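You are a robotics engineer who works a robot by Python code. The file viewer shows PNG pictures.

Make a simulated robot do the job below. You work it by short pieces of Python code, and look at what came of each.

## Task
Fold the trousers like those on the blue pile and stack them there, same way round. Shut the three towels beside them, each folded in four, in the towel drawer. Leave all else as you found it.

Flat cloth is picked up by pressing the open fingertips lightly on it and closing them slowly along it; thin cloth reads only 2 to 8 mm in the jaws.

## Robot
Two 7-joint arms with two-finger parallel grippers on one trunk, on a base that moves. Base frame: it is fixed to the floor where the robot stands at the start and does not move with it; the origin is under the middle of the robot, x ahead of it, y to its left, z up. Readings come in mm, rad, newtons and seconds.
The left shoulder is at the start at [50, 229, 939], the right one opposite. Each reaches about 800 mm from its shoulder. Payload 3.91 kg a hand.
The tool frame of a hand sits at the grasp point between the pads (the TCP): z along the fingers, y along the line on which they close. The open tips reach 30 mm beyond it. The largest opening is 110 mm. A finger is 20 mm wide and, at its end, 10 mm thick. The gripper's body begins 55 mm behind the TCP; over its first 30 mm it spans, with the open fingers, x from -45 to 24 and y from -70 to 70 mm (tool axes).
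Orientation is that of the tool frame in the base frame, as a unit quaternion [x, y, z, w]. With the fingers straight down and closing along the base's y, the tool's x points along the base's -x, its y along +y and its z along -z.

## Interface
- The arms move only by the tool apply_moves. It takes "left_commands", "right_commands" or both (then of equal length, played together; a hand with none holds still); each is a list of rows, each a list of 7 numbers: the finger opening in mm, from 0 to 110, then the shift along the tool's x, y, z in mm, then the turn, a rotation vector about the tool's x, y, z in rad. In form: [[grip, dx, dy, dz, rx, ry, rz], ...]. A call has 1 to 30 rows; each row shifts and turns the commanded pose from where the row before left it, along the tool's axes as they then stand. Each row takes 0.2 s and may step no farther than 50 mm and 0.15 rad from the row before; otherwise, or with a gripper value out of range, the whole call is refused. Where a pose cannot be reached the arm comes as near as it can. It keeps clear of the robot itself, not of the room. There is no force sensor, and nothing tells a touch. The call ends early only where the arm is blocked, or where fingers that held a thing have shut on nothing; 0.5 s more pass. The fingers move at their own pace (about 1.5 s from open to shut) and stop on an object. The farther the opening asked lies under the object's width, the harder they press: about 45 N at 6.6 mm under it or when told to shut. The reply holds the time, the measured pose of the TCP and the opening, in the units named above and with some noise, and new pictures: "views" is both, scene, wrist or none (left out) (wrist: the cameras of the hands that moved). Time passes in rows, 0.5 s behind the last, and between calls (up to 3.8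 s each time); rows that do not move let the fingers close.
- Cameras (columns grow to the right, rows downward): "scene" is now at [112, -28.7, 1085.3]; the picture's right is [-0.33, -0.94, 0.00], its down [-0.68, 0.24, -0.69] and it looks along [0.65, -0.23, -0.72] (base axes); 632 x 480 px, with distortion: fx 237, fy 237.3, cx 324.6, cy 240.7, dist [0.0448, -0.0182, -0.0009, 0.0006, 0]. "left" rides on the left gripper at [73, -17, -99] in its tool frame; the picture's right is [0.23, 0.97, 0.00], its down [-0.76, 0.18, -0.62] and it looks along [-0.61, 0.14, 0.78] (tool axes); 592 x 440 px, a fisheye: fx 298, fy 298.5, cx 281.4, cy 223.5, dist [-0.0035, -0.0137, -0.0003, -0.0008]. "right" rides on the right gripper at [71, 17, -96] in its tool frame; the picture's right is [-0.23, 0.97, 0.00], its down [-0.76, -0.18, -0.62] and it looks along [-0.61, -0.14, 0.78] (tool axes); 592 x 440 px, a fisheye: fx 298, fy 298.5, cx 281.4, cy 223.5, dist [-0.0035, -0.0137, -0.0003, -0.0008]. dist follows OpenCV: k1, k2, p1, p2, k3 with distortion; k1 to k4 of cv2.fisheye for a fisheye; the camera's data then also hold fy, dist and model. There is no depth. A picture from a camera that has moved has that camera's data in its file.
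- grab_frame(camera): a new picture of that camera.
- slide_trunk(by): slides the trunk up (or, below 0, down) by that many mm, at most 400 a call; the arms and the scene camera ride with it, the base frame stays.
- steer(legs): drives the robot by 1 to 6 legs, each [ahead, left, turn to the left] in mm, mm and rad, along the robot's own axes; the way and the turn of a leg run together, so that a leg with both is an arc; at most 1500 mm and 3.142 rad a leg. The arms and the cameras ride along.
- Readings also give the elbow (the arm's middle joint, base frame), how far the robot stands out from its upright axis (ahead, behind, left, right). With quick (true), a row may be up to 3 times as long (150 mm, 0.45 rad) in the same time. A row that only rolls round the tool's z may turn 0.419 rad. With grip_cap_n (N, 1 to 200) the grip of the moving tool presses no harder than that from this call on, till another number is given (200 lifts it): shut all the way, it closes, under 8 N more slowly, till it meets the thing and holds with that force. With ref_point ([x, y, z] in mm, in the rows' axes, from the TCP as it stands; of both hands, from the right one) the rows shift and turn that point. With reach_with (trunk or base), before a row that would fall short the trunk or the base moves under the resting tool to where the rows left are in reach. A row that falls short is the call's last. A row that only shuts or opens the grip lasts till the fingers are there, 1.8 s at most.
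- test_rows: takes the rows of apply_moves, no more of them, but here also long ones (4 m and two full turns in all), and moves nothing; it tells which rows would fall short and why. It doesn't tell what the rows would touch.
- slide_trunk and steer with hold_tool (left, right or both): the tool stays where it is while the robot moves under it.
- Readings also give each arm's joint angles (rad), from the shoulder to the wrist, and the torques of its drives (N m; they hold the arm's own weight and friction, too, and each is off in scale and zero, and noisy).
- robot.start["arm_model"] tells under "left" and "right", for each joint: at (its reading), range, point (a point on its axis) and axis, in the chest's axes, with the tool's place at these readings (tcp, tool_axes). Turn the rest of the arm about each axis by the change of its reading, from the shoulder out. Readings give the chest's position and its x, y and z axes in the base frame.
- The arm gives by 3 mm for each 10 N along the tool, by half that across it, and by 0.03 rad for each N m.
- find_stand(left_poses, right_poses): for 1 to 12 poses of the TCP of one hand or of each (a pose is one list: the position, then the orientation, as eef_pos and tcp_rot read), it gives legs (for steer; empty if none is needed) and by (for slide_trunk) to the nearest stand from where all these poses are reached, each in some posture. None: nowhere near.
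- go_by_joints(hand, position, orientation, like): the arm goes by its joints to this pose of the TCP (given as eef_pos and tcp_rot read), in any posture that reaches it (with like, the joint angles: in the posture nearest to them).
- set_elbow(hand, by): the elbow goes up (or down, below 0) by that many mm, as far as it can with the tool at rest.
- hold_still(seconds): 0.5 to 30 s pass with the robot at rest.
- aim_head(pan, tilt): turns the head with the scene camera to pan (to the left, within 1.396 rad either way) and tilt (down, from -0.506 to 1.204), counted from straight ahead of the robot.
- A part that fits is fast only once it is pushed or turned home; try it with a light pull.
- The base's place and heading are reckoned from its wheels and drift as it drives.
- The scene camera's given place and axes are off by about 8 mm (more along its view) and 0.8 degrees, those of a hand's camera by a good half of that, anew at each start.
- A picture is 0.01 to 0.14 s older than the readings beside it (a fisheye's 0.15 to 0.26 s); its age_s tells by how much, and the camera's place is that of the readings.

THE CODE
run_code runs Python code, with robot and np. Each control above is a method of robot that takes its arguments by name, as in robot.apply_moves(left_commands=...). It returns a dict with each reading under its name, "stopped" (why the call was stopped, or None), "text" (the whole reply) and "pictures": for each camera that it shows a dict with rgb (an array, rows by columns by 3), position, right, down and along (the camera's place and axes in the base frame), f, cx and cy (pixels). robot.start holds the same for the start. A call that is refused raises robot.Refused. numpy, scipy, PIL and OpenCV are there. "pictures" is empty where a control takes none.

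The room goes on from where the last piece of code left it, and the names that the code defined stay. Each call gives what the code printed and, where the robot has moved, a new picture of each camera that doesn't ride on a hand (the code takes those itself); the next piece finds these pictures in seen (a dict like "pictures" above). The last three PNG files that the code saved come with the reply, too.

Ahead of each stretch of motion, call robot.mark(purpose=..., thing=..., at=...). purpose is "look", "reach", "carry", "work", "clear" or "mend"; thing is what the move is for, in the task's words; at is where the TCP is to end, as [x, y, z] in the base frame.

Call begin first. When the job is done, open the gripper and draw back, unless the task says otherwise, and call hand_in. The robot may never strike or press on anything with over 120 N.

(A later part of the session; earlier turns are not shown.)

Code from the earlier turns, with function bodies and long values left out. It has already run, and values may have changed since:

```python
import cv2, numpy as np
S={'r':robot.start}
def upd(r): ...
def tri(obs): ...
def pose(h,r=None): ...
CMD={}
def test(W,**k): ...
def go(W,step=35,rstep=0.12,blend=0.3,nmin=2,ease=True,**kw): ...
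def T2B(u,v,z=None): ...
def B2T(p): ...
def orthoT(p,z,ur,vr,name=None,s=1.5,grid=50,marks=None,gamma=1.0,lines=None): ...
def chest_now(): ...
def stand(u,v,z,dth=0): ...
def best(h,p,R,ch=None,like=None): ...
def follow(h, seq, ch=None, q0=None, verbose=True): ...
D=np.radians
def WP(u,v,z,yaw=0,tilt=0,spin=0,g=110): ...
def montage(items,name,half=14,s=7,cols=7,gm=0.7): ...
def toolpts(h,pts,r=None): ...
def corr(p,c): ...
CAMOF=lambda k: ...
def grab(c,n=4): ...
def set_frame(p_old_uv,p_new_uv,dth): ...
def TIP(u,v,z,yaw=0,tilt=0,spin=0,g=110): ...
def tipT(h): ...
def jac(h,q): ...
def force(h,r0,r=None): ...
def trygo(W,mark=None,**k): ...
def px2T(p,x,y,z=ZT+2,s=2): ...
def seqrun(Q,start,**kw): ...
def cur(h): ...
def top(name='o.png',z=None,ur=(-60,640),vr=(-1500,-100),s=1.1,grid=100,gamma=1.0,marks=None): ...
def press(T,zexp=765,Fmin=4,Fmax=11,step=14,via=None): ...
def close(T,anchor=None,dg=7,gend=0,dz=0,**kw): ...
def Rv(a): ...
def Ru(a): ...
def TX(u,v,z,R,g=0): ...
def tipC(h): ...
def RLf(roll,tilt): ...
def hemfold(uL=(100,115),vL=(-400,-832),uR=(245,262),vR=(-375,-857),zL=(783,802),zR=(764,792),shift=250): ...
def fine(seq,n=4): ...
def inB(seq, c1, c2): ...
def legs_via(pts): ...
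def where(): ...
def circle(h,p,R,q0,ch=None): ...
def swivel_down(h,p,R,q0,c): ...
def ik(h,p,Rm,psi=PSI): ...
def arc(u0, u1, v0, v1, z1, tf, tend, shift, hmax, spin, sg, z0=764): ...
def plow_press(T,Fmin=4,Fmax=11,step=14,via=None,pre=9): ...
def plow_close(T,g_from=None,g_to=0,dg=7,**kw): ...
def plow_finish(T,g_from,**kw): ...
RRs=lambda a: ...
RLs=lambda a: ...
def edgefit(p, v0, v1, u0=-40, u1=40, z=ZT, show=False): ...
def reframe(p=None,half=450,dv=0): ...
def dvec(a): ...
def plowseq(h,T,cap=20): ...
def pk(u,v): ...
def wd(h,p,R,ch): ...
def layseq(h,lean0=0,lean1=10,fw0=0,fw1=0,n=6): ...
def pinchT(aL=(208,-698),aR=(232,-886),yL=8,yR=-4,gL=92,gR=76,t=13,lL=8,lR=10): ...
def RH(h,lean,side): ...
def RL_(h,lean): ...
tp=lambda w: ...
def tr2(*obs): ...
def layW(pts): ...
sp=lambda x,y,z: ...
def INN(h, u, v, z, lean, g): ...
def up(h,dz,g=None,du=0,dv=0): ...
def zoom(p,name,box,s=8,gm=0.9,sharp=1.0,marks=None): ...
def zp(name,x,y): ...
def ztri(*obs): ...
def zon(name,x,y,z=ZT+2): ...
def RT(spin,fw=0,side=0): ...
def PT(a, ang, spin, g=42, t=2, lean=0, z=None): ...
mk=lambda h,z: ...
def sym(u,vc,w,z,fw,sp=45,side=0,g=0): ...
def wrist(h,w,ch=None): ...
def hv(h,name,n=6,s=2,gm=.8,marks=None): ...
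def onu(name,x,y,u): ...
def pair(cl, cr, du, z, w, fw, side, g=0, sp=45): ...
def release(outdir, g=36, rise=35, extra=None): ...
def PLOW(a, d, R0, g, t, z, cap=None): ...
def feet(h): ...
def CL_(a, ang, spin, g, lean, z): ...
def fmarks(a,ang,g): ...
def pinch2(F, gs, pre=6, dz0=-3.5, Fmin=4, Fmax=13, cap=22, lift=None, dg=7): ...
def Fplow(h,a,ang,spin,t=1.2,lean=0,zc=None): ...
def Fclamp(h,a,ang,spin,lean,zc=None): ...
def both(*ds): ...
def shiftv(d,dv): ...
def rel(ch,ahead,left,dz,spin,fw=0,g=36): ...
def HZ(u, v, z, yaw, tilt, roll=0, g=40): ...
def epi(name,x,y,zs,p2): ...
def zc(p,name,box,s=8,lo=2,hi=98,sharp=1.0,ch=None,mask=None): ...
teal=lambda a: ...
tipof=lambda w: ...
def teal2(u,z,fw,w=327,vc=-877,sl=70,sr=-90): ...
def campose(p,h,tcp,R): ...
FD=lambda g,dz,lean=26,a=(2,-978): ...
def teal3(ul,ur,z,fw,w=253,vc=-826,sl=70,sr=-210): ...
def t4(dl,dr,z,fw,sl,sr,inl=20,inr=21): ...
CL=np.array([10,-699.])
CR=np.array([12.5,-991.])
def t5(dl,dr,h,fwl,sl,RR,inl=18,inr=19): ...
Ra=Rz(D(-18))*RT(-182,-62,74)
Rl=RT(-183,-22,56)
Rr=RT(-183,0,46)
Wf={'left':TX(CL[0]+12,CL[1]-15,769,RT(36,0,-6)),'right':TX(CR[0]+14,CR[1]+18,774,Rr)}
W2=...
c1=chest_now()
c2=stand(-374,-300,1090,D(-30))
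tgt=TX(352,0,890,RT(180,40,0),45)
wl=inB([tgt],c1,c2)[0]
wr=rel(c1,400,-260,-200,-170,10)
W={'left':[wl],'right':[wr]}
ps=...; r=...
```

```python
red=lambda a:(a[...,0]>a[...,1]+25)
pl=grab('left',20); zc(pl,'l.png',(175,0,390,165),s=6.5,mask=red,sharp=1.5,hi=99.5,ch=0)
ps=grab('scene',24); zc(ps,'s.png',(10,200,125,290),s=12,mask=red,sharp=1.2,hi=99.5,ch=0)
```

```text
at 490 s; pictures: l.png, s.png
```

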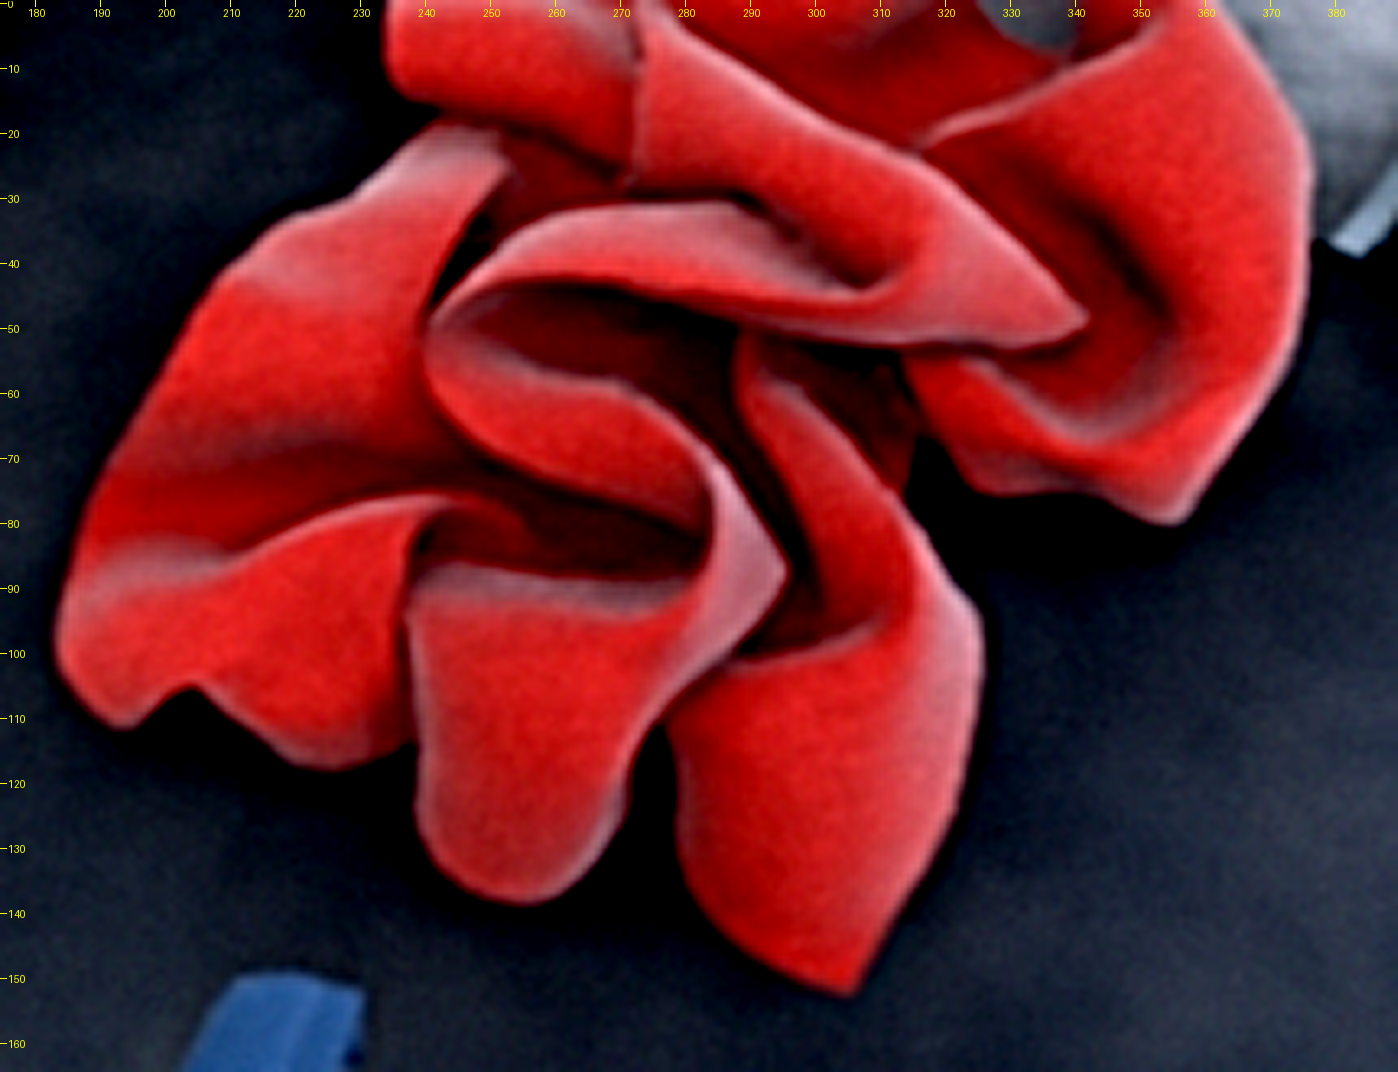

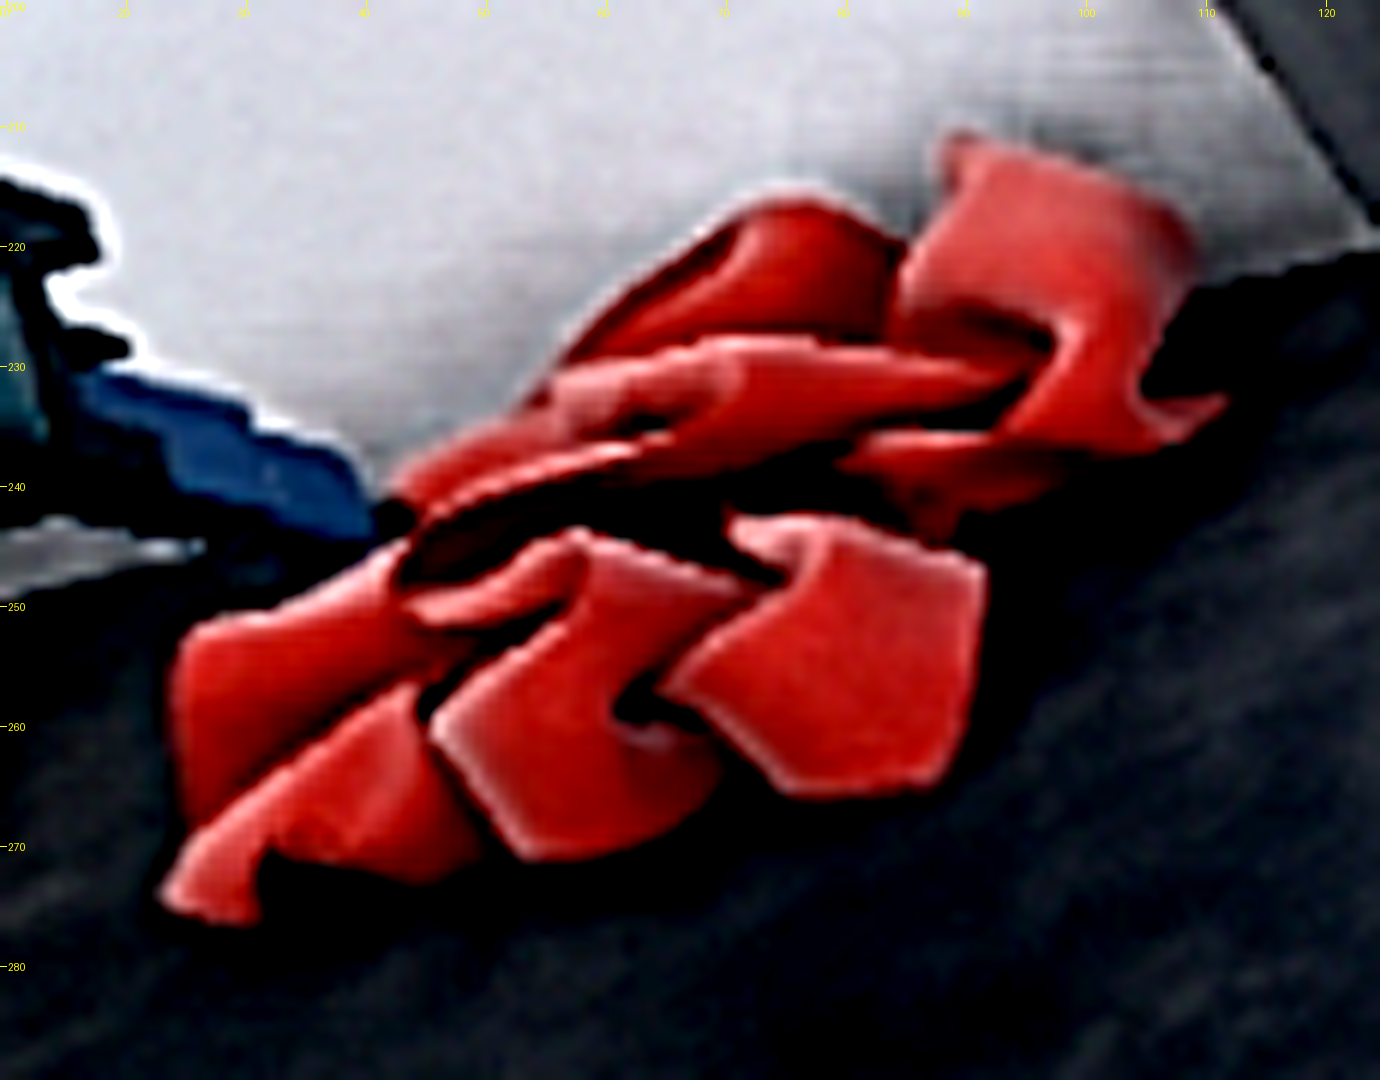

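```python
for nm,a,b in [('tip',(855,995),(940,780)),('left low',(700,905),(790,795)),('right top',(983,640),(985,570)),('left top',(668,712),(662,688)),('tube',(520,903),(560,858)),('far left',(122,727),(250,920)),('right tip',(1175,522),(1175,440))]:
    print(nm,ztri(('l.png',*a),('s.png',*b)))
print(zon('l.png',855,995,763),zon('l.png',760,958,763),zon('l.png',905,900,775),zon('l.png',950,820,785))
print(B2T(np.array(S['r']['chest position'])),where())
```

```text
tip (array([403.5, -36.2, 763.2]), [[-1.9, 1.0], [0.6, -0.7]])
left low (array([410.8, -10.5, 765.3]), [[-1.9, 1.0], [0.7, -0.7]])
right top (array([461.5, -43.7, 774.5]), [[-1.8, 1.1], [0.4, -0.7]])
left top (array([430.2,   1.6, 787.3]), [[-2.2, 1.1], [0.7, -0.7]])
tube (array([399.6,  17.8, 775.8]), [[-5.0, 2.4], [2.0, -1.6]])
far left (array([419.5,  79.6, 767.1]), [[-2.1, 0.8], [1.0, -0.6]])
right tip (array([497.8, -74.3, 771.2]), [[-0.4, 0.3], [0.1, -0.2]])
[404.9 -37.9 763. ] [407.  -22.7 763. ] [417.3 -40.3 775. ] [427.4 -42.6 785. ]
[-378.07405728 -308.08246082 1089.8       ] [-380.6 -305.7  -29.1 1089.8]
at 490 s; pictures: none, as the robot has not moved
```

```python
A=(417.6,-30.7); F=Fplow('left',A,205,115,t=1.2,lean=0)
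ch=stand(-368,-235,1090,D(-50)); print(best('left',*F(38,-3)[:2],ch)[:80])
robot.mark(purpose='reach',thing='red towel',at=[float(x) for x in F(38,0)[0]])
r=upd(robot.steer(legs=legs_via([(-368,-235,-50)]),hold_tool='left')); print(r['stopped'],where())
for h in ('left','right'): CMD[h]=pose(h)
r=trygo({'left':[F(38,62)]},step=35,rstep=0.13)
pl=hv('left','l.png',s=2,gm=.8,marks=fmarks(A,205,38),n=10)
```

```text
d 575 | m 0.76 q [ 1.3   1.4  -1.69  0.82 -1.34  1.25 -0.87] el [119. 531. -22.]
None [-366.5 -237.3  -49.8 1089.7]
12 rows: every row is in reach
left pos [1015.4 -123.3  854.9] err [ 0.2  0.  -0. ] rot err 0.001 gap 39.4 q [1.295, 1.473, -1.424, 0.915, -1.524, 1.442, -0.829]
at 496 s; pictures: scene, l.png
```

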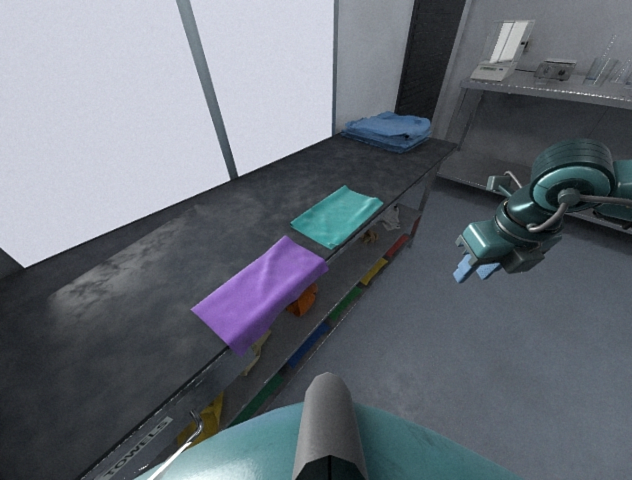

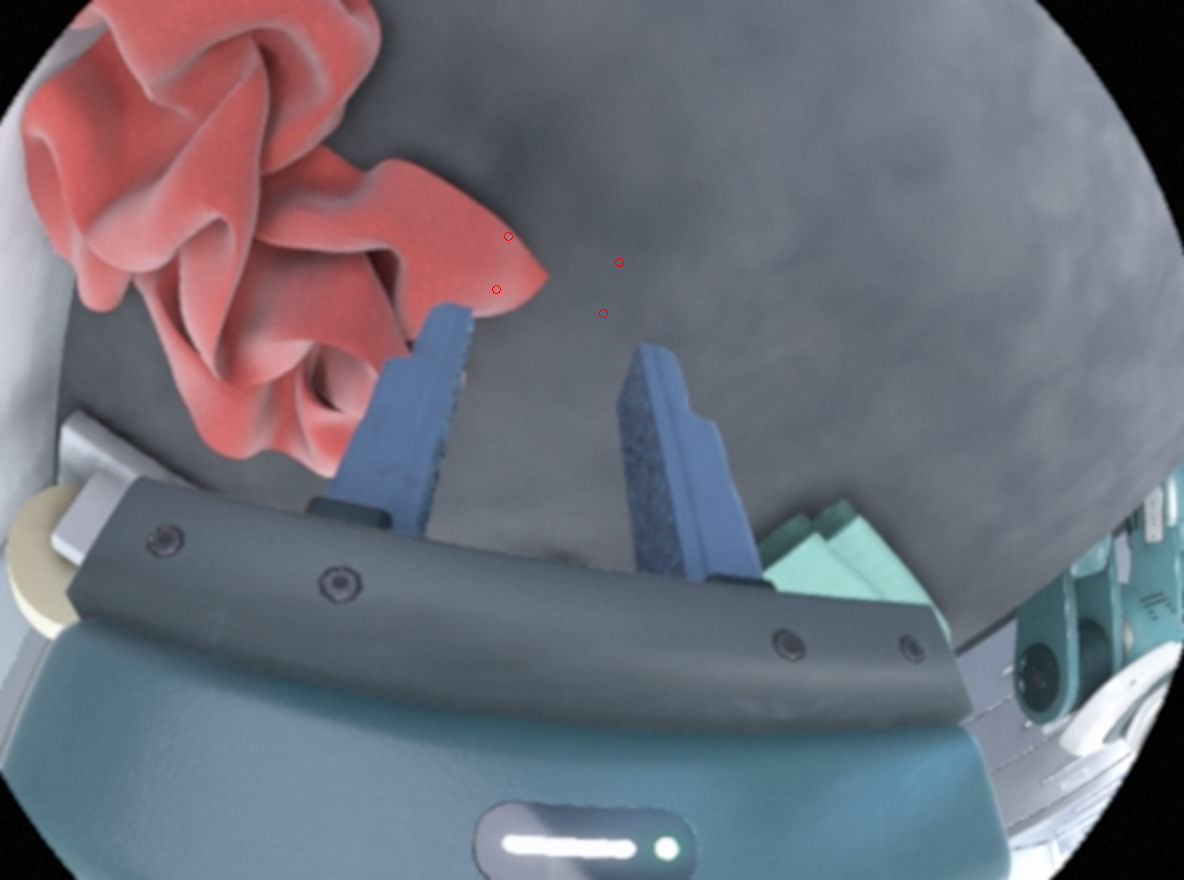

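```python
print(zon('l.png',548,278,763))
r=pinch2({'left':F},{'left':38},pre=7,dz0=-3.5)
pl=hv('left','l.png',s=2,gm=.8)
```

```text
[402.1 -35.9 763. ]
7 rows: every row is in reach
left dz -3.5 lag [-0.5 -0.4  3.3] [-0.  -0.1  4.1]
left tip [416.4 -31.9 762.4] [0.6 3.3 5.5] gap 1.6
at 500 s; pictures: scene, l.png
```

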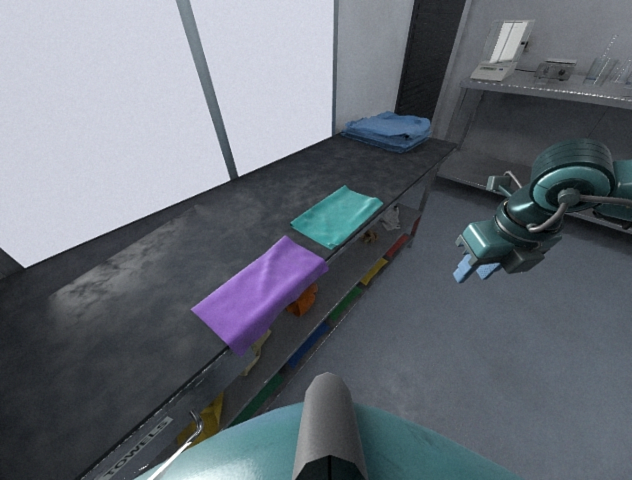

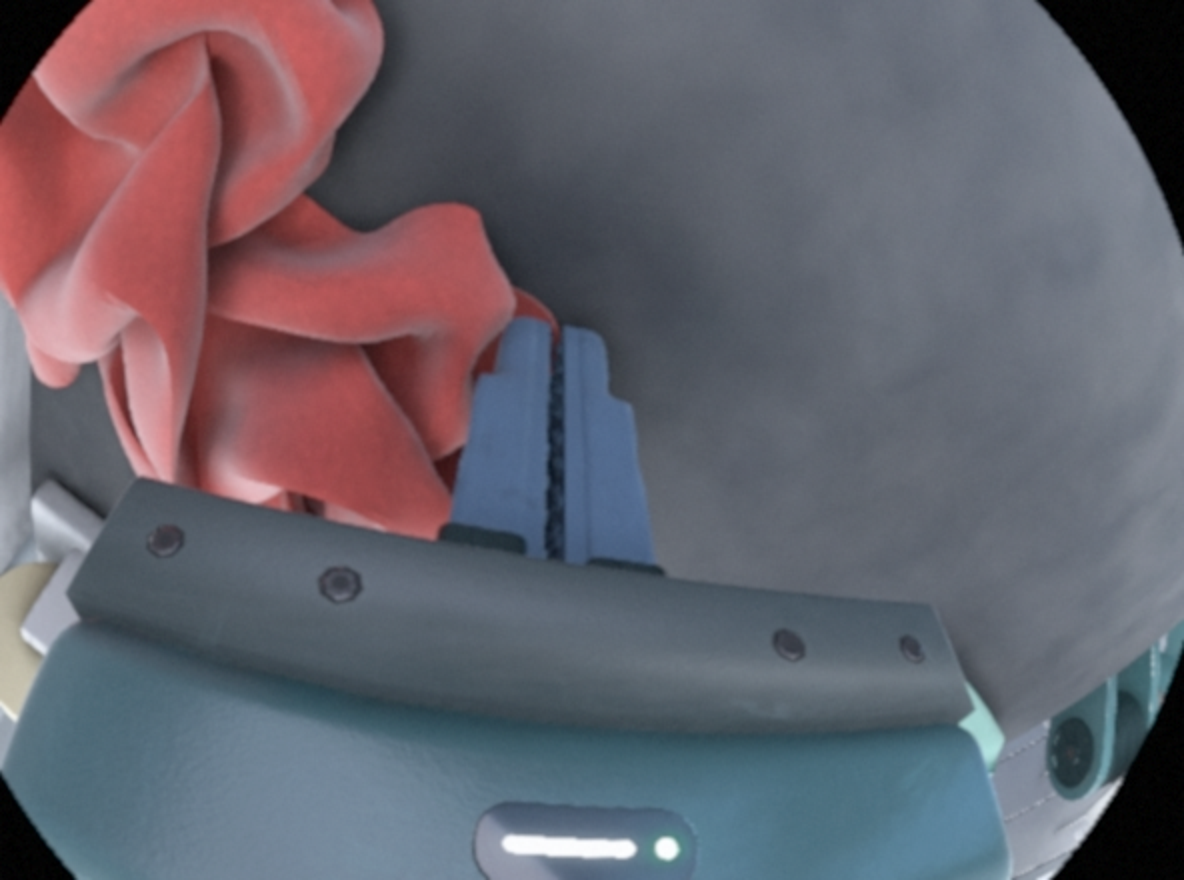

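```python
W={'left':[up('left',70,0,du=-6,dv=-12),TX(385,-170,990,RT(118,4,0)),TX(335,-315,1100,RT(122,5,0))]}
r=trygo(W,mark=('carry','red towel'),step=40)
if r is not None and r['left_finger_gap']>1:
    r=upd(robot.slide_trunk(by=160)); print(r['stopped'],where(),r['left_finger_gap'])
    for h in ('left','right'): CMD[h]=pose(h)
    pl=hv('left','l.png',s=1.5,gm=.8)
```

```text
13 rows: every row is in reach
left pos [ 898.4 -382.6 1130.9] err [ 0.3 -0.3  1. ] rot err 0.005 gap 1.6 q [2.009, 0.923, -1.501, 0.962, -1.665, 2.011, -0.133]
None [-366.5 -237.3  -49.8 1248.7] 1.6
at 506 s; pictures: scene, l.png
```

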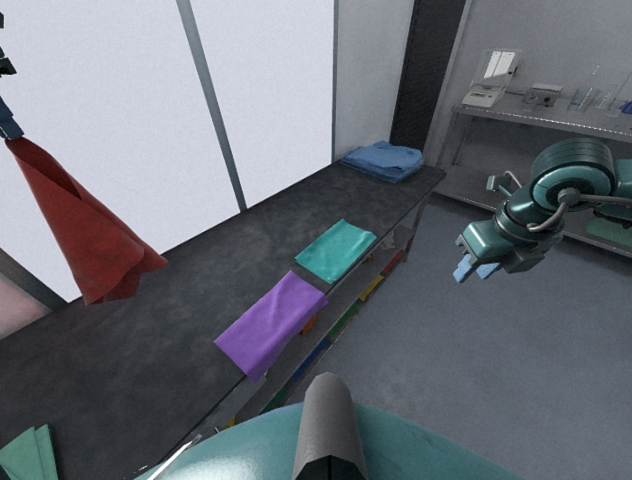

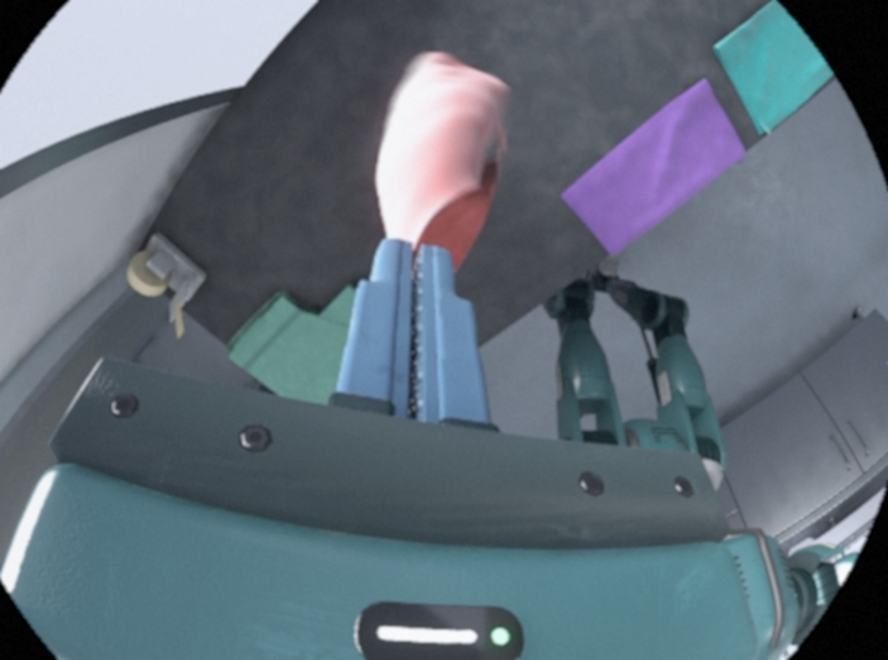

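```python
pl=grab('left',12); zoom(pl,'l.png',(210,0,400,220),s=5,gm=1.0)
ps=grab('scene',16); zc(ps,'s.png',(0,120,190,320),s=6,mask=red,ch=0,hi=99.5)
print(tipC('left'))
```

```text
[ 334.9 -315.4 1259.9]
at 512 s; pictures: l.png, s.png
```

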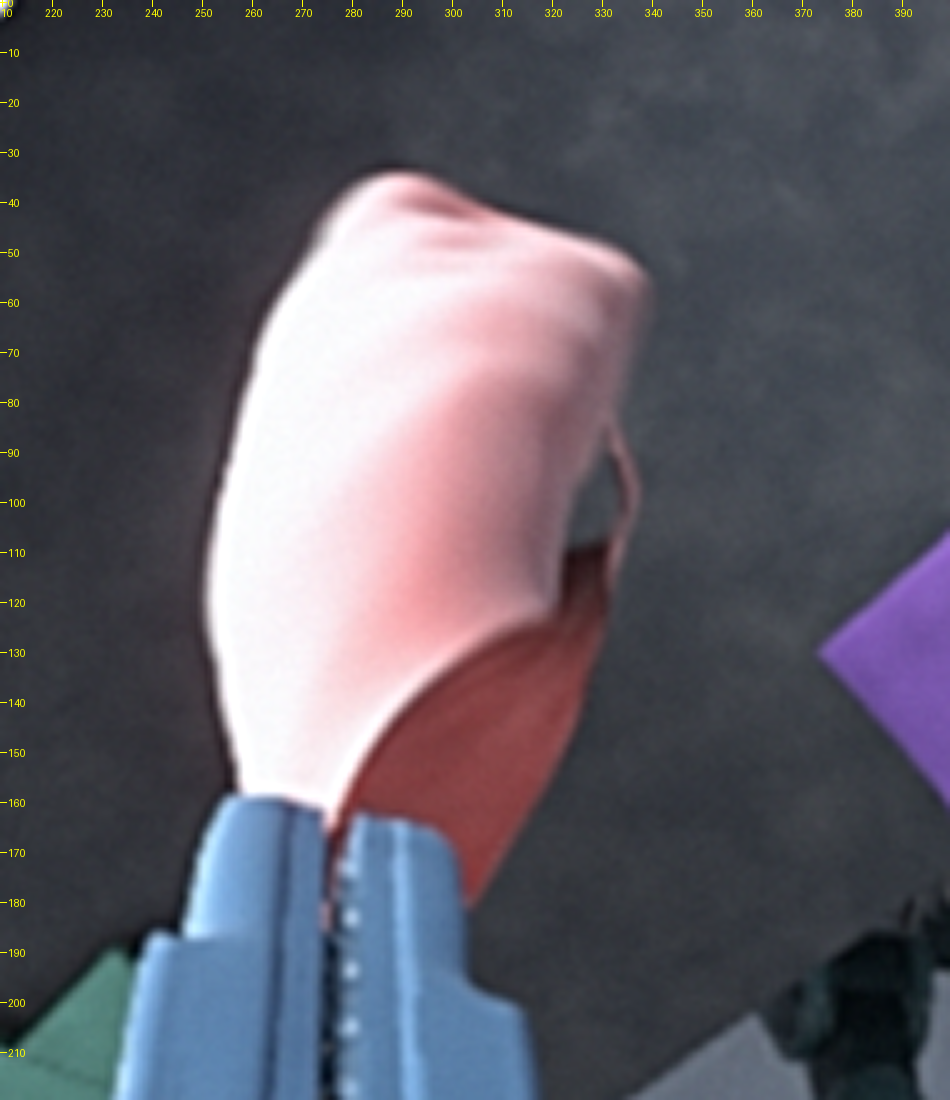

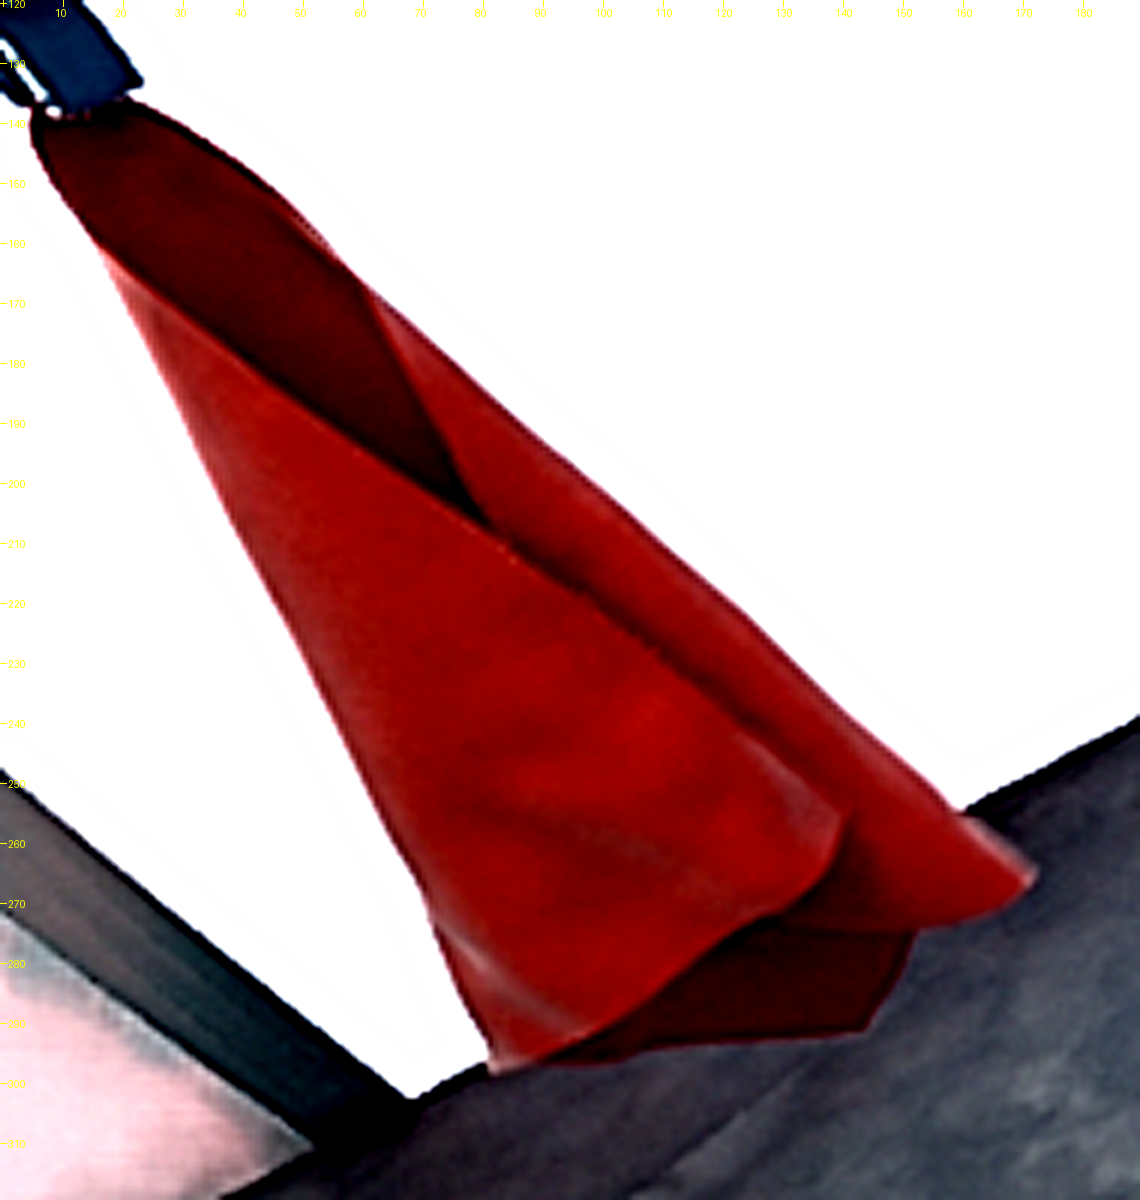

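```python
print(ztri(('s.png',850,815),('l.png',610,415)),ztri(('s.png',865,1030),('l.png',565,545)),ztri(('s.png',1038,875),('l.png',650,275)))
robot.mark(purpose='carry',thing='red towel',at=[float(x) for x in T2B(147,-710,1290)])
r=upd(robot.steer(legs=legs_via([(-368,-1190,0)]))); print(r['stopped'],where(),r['left_finger_gap'])
for h in ('left','right'): CMD[h]=pose(h)
ps=reframe(); print(tipC('left'),tipC('right'))
orthoT(ps,765,(-60,600),(-1750,-300),'o.png',s=1.0,grid=100)
```

```text
(array([ 308.6, -359.4,  978.9]), [[2.6, -1.2], [-3.0, 2.4]]) (array([ 274. , -318.8,  909. ]), [[2.6, -1.3], [-2.5, 2.0]]) (array([ 322.4, -401.4,  895.7]), [[1.4, -0.9], [-1.9, 1.4]])
None [ -376.5 -1180.4    -3.1  1249. ] 1.6
edge u -2.1 at v -1225 slope 0.0269 (95 of 113)
base [ -375.5 -1190.5    -1.5  1249. ]
[ 144.1 -716.8 1261.2] [   16.  -1459.8  1051.3]
at 521 s; pictures: scene, o.png
```

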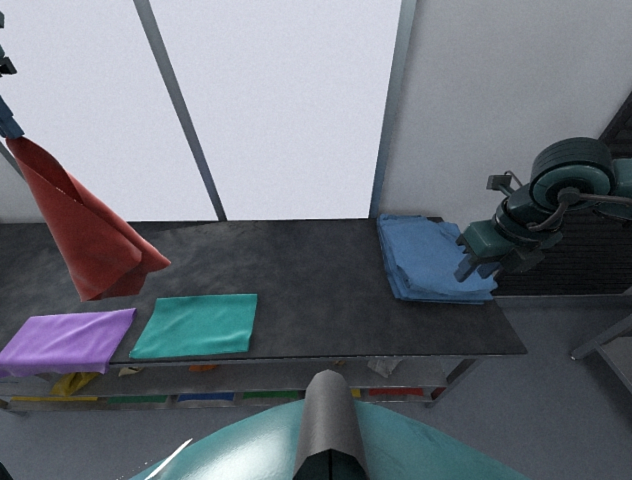

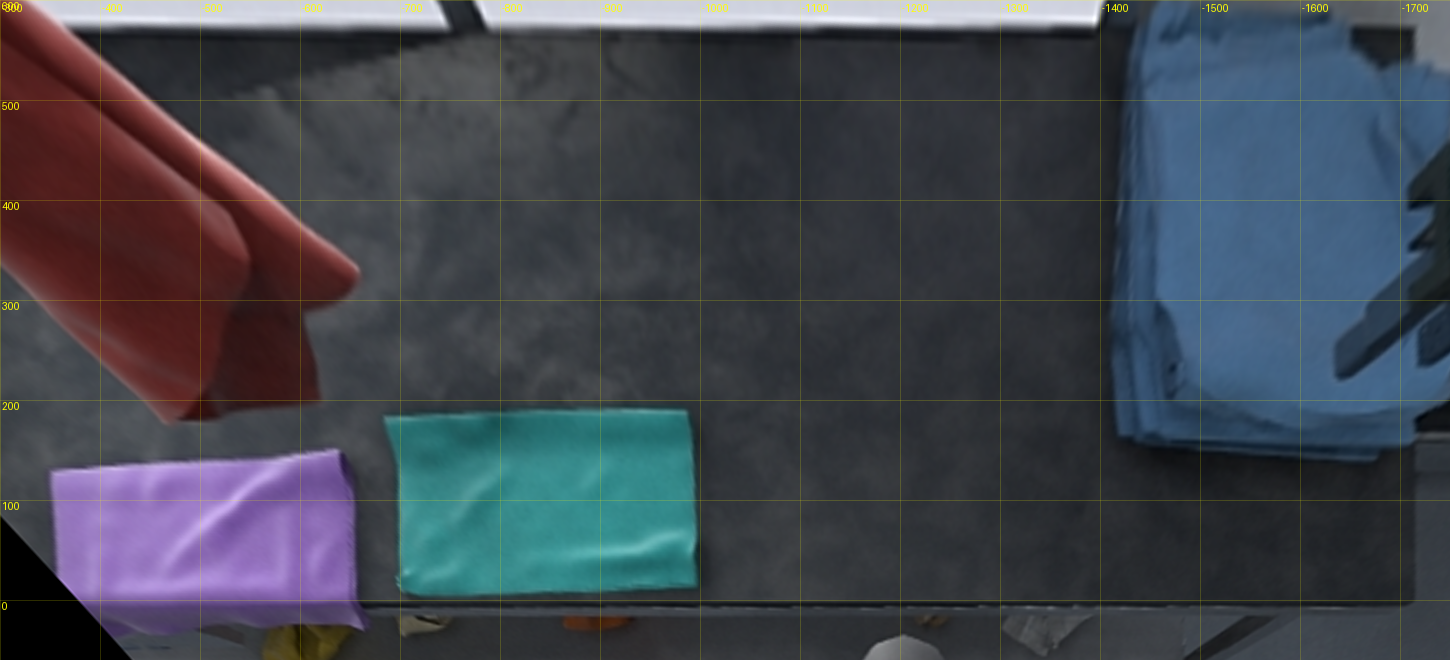

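```python
wl=TX(112,-1095,1258,RT(84,5,0)); wr=HZ(80,-1215,990,98,88,g=30)
print(best('left',*wl[:2])[:80]); print(best('right',*wr[:2])[:80])
r=trygo({'left':[wl],'right':[wr]},mark=('reach','red towel','right'),step=26,rstep=0.1)
```

```text
d 491 | m 0.47 q [ 2.39  0.37 -2.06  1.41 -0.88  1.53 -0.8 ] el [259. 324. 209.]
d 511 | m 0.96 q [ 1.06  0.64 -1.57  1.29 -0.13  1.04 -2.02] el [ 277. -397. -12
21 rows: every row is in reach
left pos [  536.3 -1111.1  1286.9] err [-0.2  0.2 -1. ] rot err 0.004 gap 1.6 q [2.094, 0.44, -1.607, 1.41, -1.203, 1.778, -0.649]
right pos [  480.9 -1252.7   991.1] err [ 0.5 -0.3  0.1] rot err 0.004 gap 31.2 q [0.777, 0.583, -1.091, 1.297, -0.559, 1.126, -1.766]
at 526 s; pictures: scene
```

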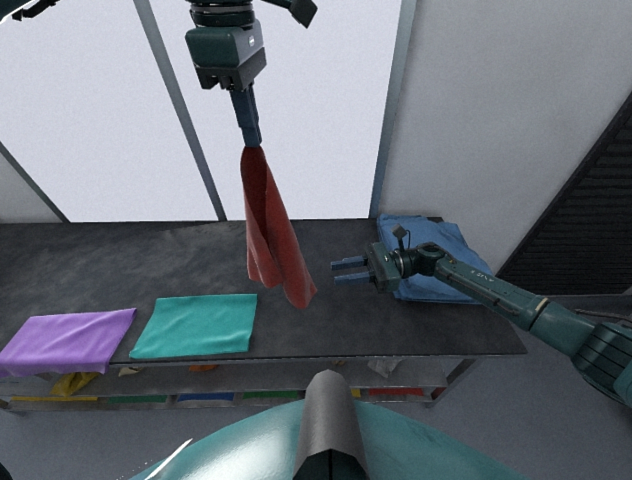

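```python
pr=hv('right','r.png',s=2,gm=.7,n=10)
ps=grab('scene',16); zc(ps,'s.png',(220,130,400,350),s=5.5,mask=red,ch=0,hi=99.5)
pl=grab('left',10); zoom(pl,'l.png',(210,0,400,220),s=5,gm=1.0)
```

```text
at 530 s; pictures: r.png, s.png, l.png
```

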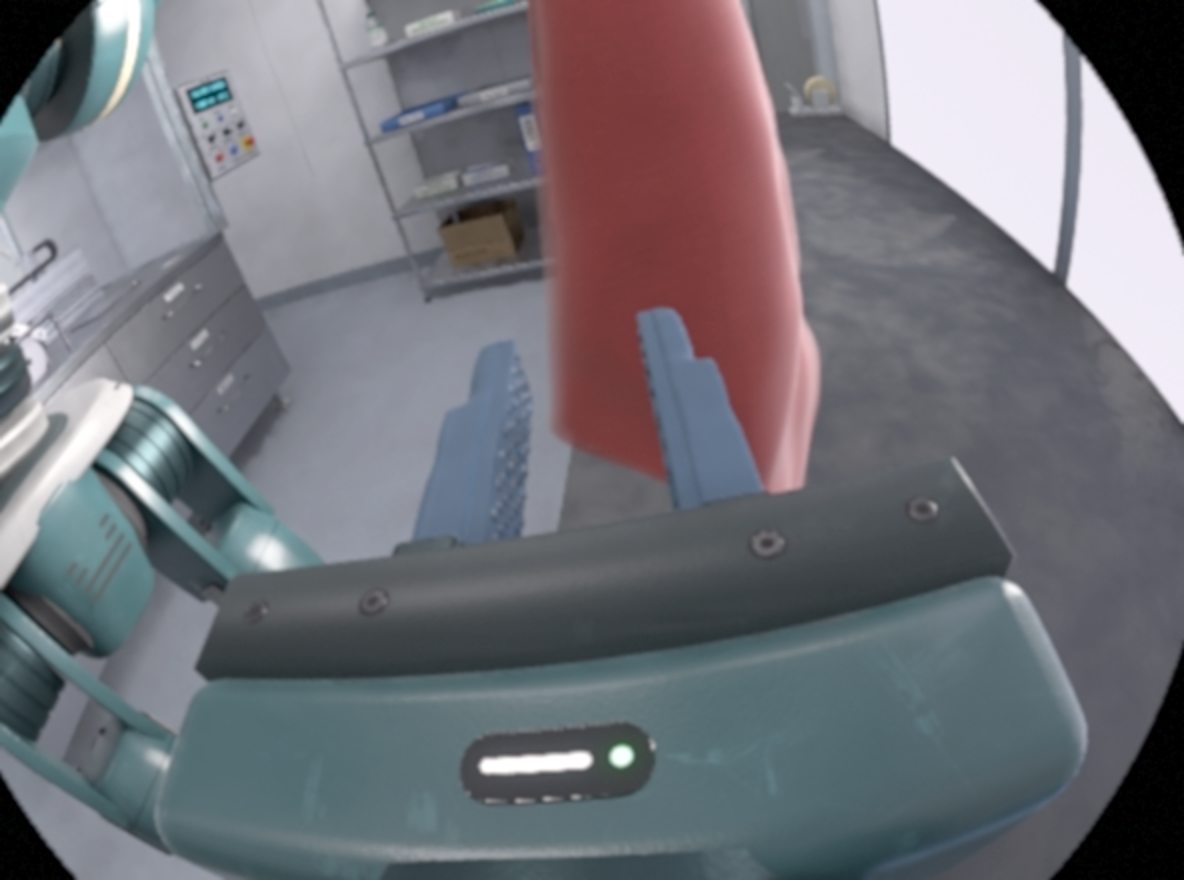

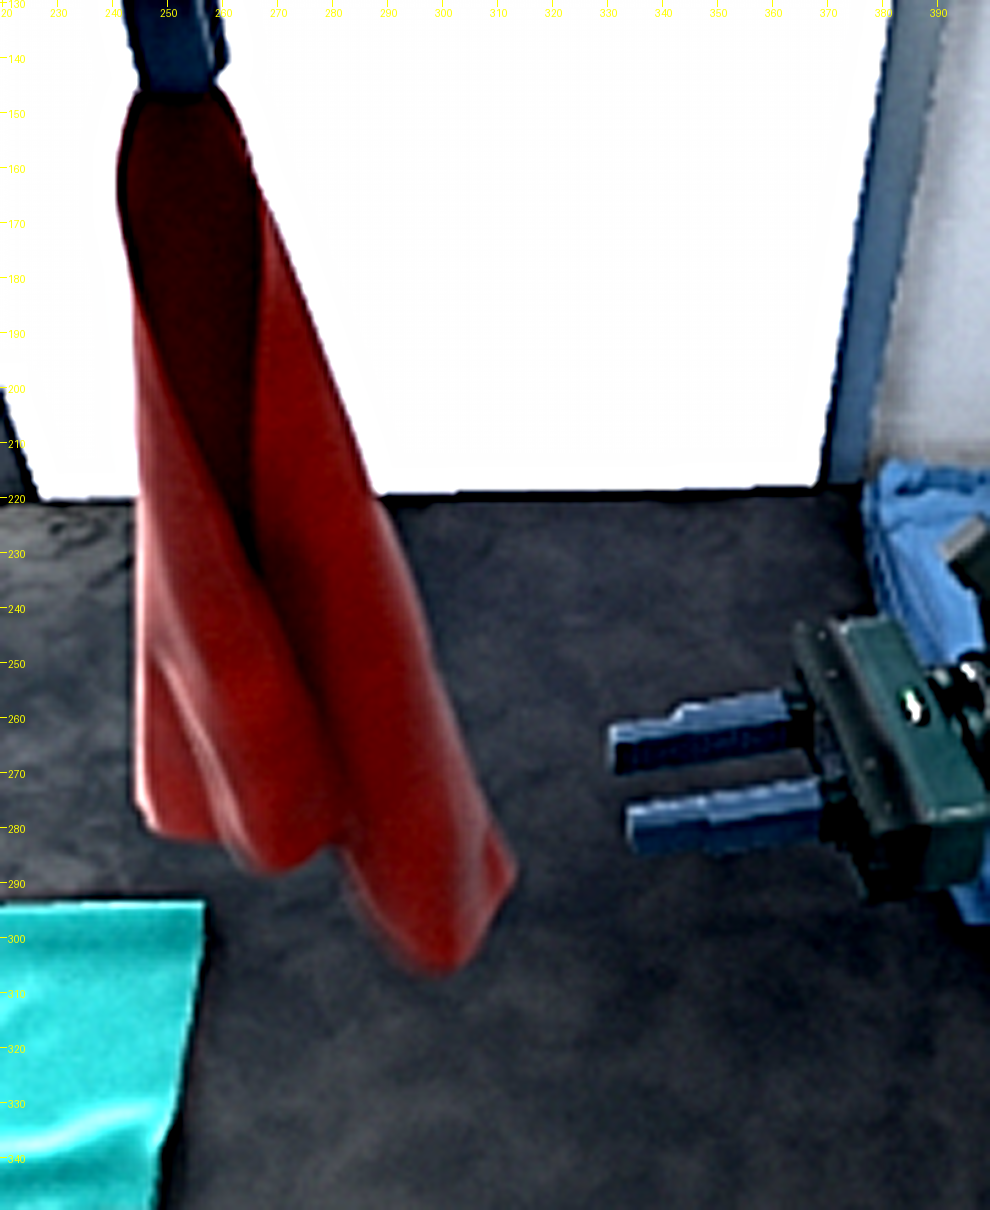

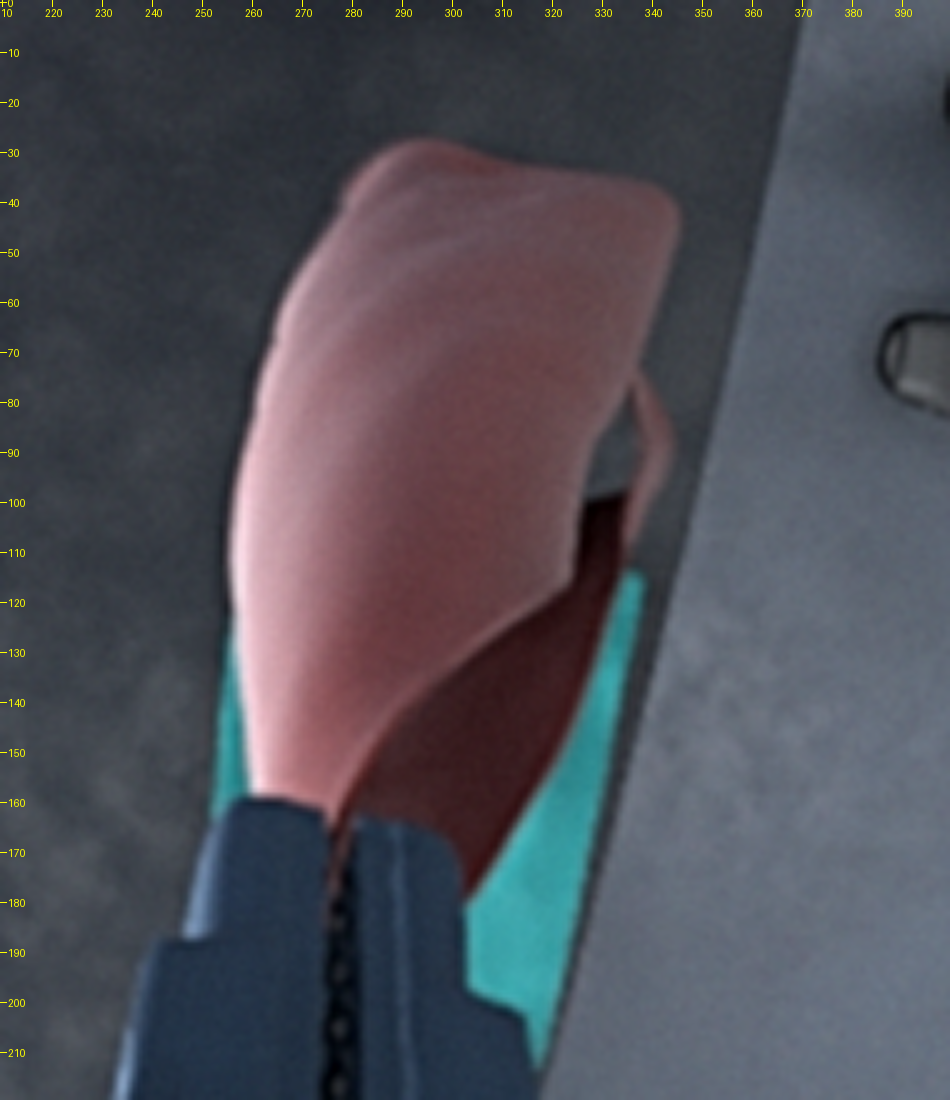

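```python
def curve3(nameA,ptsA,nameB,ptsB):
    # for each point in A, the best match along the polyline in B
    P=np.array(ptsB,float); t=np.linspace(0,len(P)-1,40*len(P)); Pd=np.c_[np.interp(t,range(len(P)),P[:,0]),np.interp(t,range(len(P)),P[:,1])]
    for a in ptsA:
        best_=None
        for b in Pd:
            X,res=tri([zp(nameA,*a),zp(nameB,*b)]); e=sum(np.linalg.norm(r) for r in res)
            if best_ is None or e<best_[0]: best_=(e,B2T(X).round(1),b.round())
        print(a,'->',best_[1],best_[2],'res %.1f'%best_[0])
print('outer edge'); curve3('s.png',[(135,300),(185,430),(260,570),(310,690),(340,790),(338,843)],'l.png',[(440,940),(470,900),(550,770),(600,630),(628,540),(640,470),(634,370)])
print('outer bottom'); curve3('s.png',[(275,875),(215,835)],'l.png',[(634,370),(678,445),(640,520),(620,570)])
print('inner edge'); curve3('s.png',[(262,200),(255,350),(250,480),(255,555)],'l.png',[(335,820),(400,705),(490,630),(572,582),(585,470),(630,385)])
print('tube',ztri(('s.png',440,975),('l.png',678,205)),ztri(('s.png',440,975),('r.png',556,435)))
```

```text
outer edge
(135, 300) -> [   93.2 -1070.8  1201. ] [479. 885.] res 0.2
(185, 430) -> [   82.1 -1079.4  1162.9] [561. 740.] res 0.1
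(260, 570) -> [   72.7 -1095.4  1113.9] [618. 573.] res 0.1
(310, 690) -> [   66.3 -1105.5  1063.7] [640. 472.] res 0.1
(340, 790) -> [   63.4 -1109.9  1012.6] [637. 415.] res 0.1
(338, 843) -> [   60.1 -1106.    984.8] [637. 413.] res 0.0
outer bottom
(275, 875) -> [   50.5 -1082.2   978.3] [651. 497.] res 0.1
(215, 835) -> [   56.7 -1062.8   995.5] [620. 570.] res 1.7
inner edge
(262, 200) -> [  104.5 -1110.3  1226.1] [440. 672.] res 0.0
(255, 350) -> [   97.5 -1101.6  1181.4] [491. 630.] res 0.0
(250, 480) -> [   88.4 -1094.1  1138.9] [537. 602.] res 0.0
(255, 555) -> [   80.8 -1092.5  1113.6] [572. 578.] res 0.1
tube (array([   50.1, -1152.1,   908.8]), [[5.0, -0.6], [-0.4, 7.1]]) (array([   44.2, -1143. ,   910.9]), [[0.9, 1.2], [2.2, -3.1]])
at 530 s; pictures: none, as the robot has not moved
```

```python
W={'right':[HZ(45,-1180,1090,85,88,g=30),HZ(58,-1122,1160,75,88,g=30)]}
r=trygo(W,mark=('reach','red towel','right'),step=30)
pr=hv('right','r.png',s=2,gm=.6,n=12)
ps=grab('scene',16); zc(ps,'s.png',(220,130,400,350),s=5.5,mask=red,ch=0,hi=99.5)
```

```text
8 rows: every row is in reach
right pos [  467.1 -1153.8  1160.9] err [ 0.2 -0.2 -0.1] rot err 0.006 gap 31.2 q [1.283, 0.724, -1.518, 2.039, -0.766, 0.017, -1.056]
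at 534 s; pictures: scene, r.png, s.png
```

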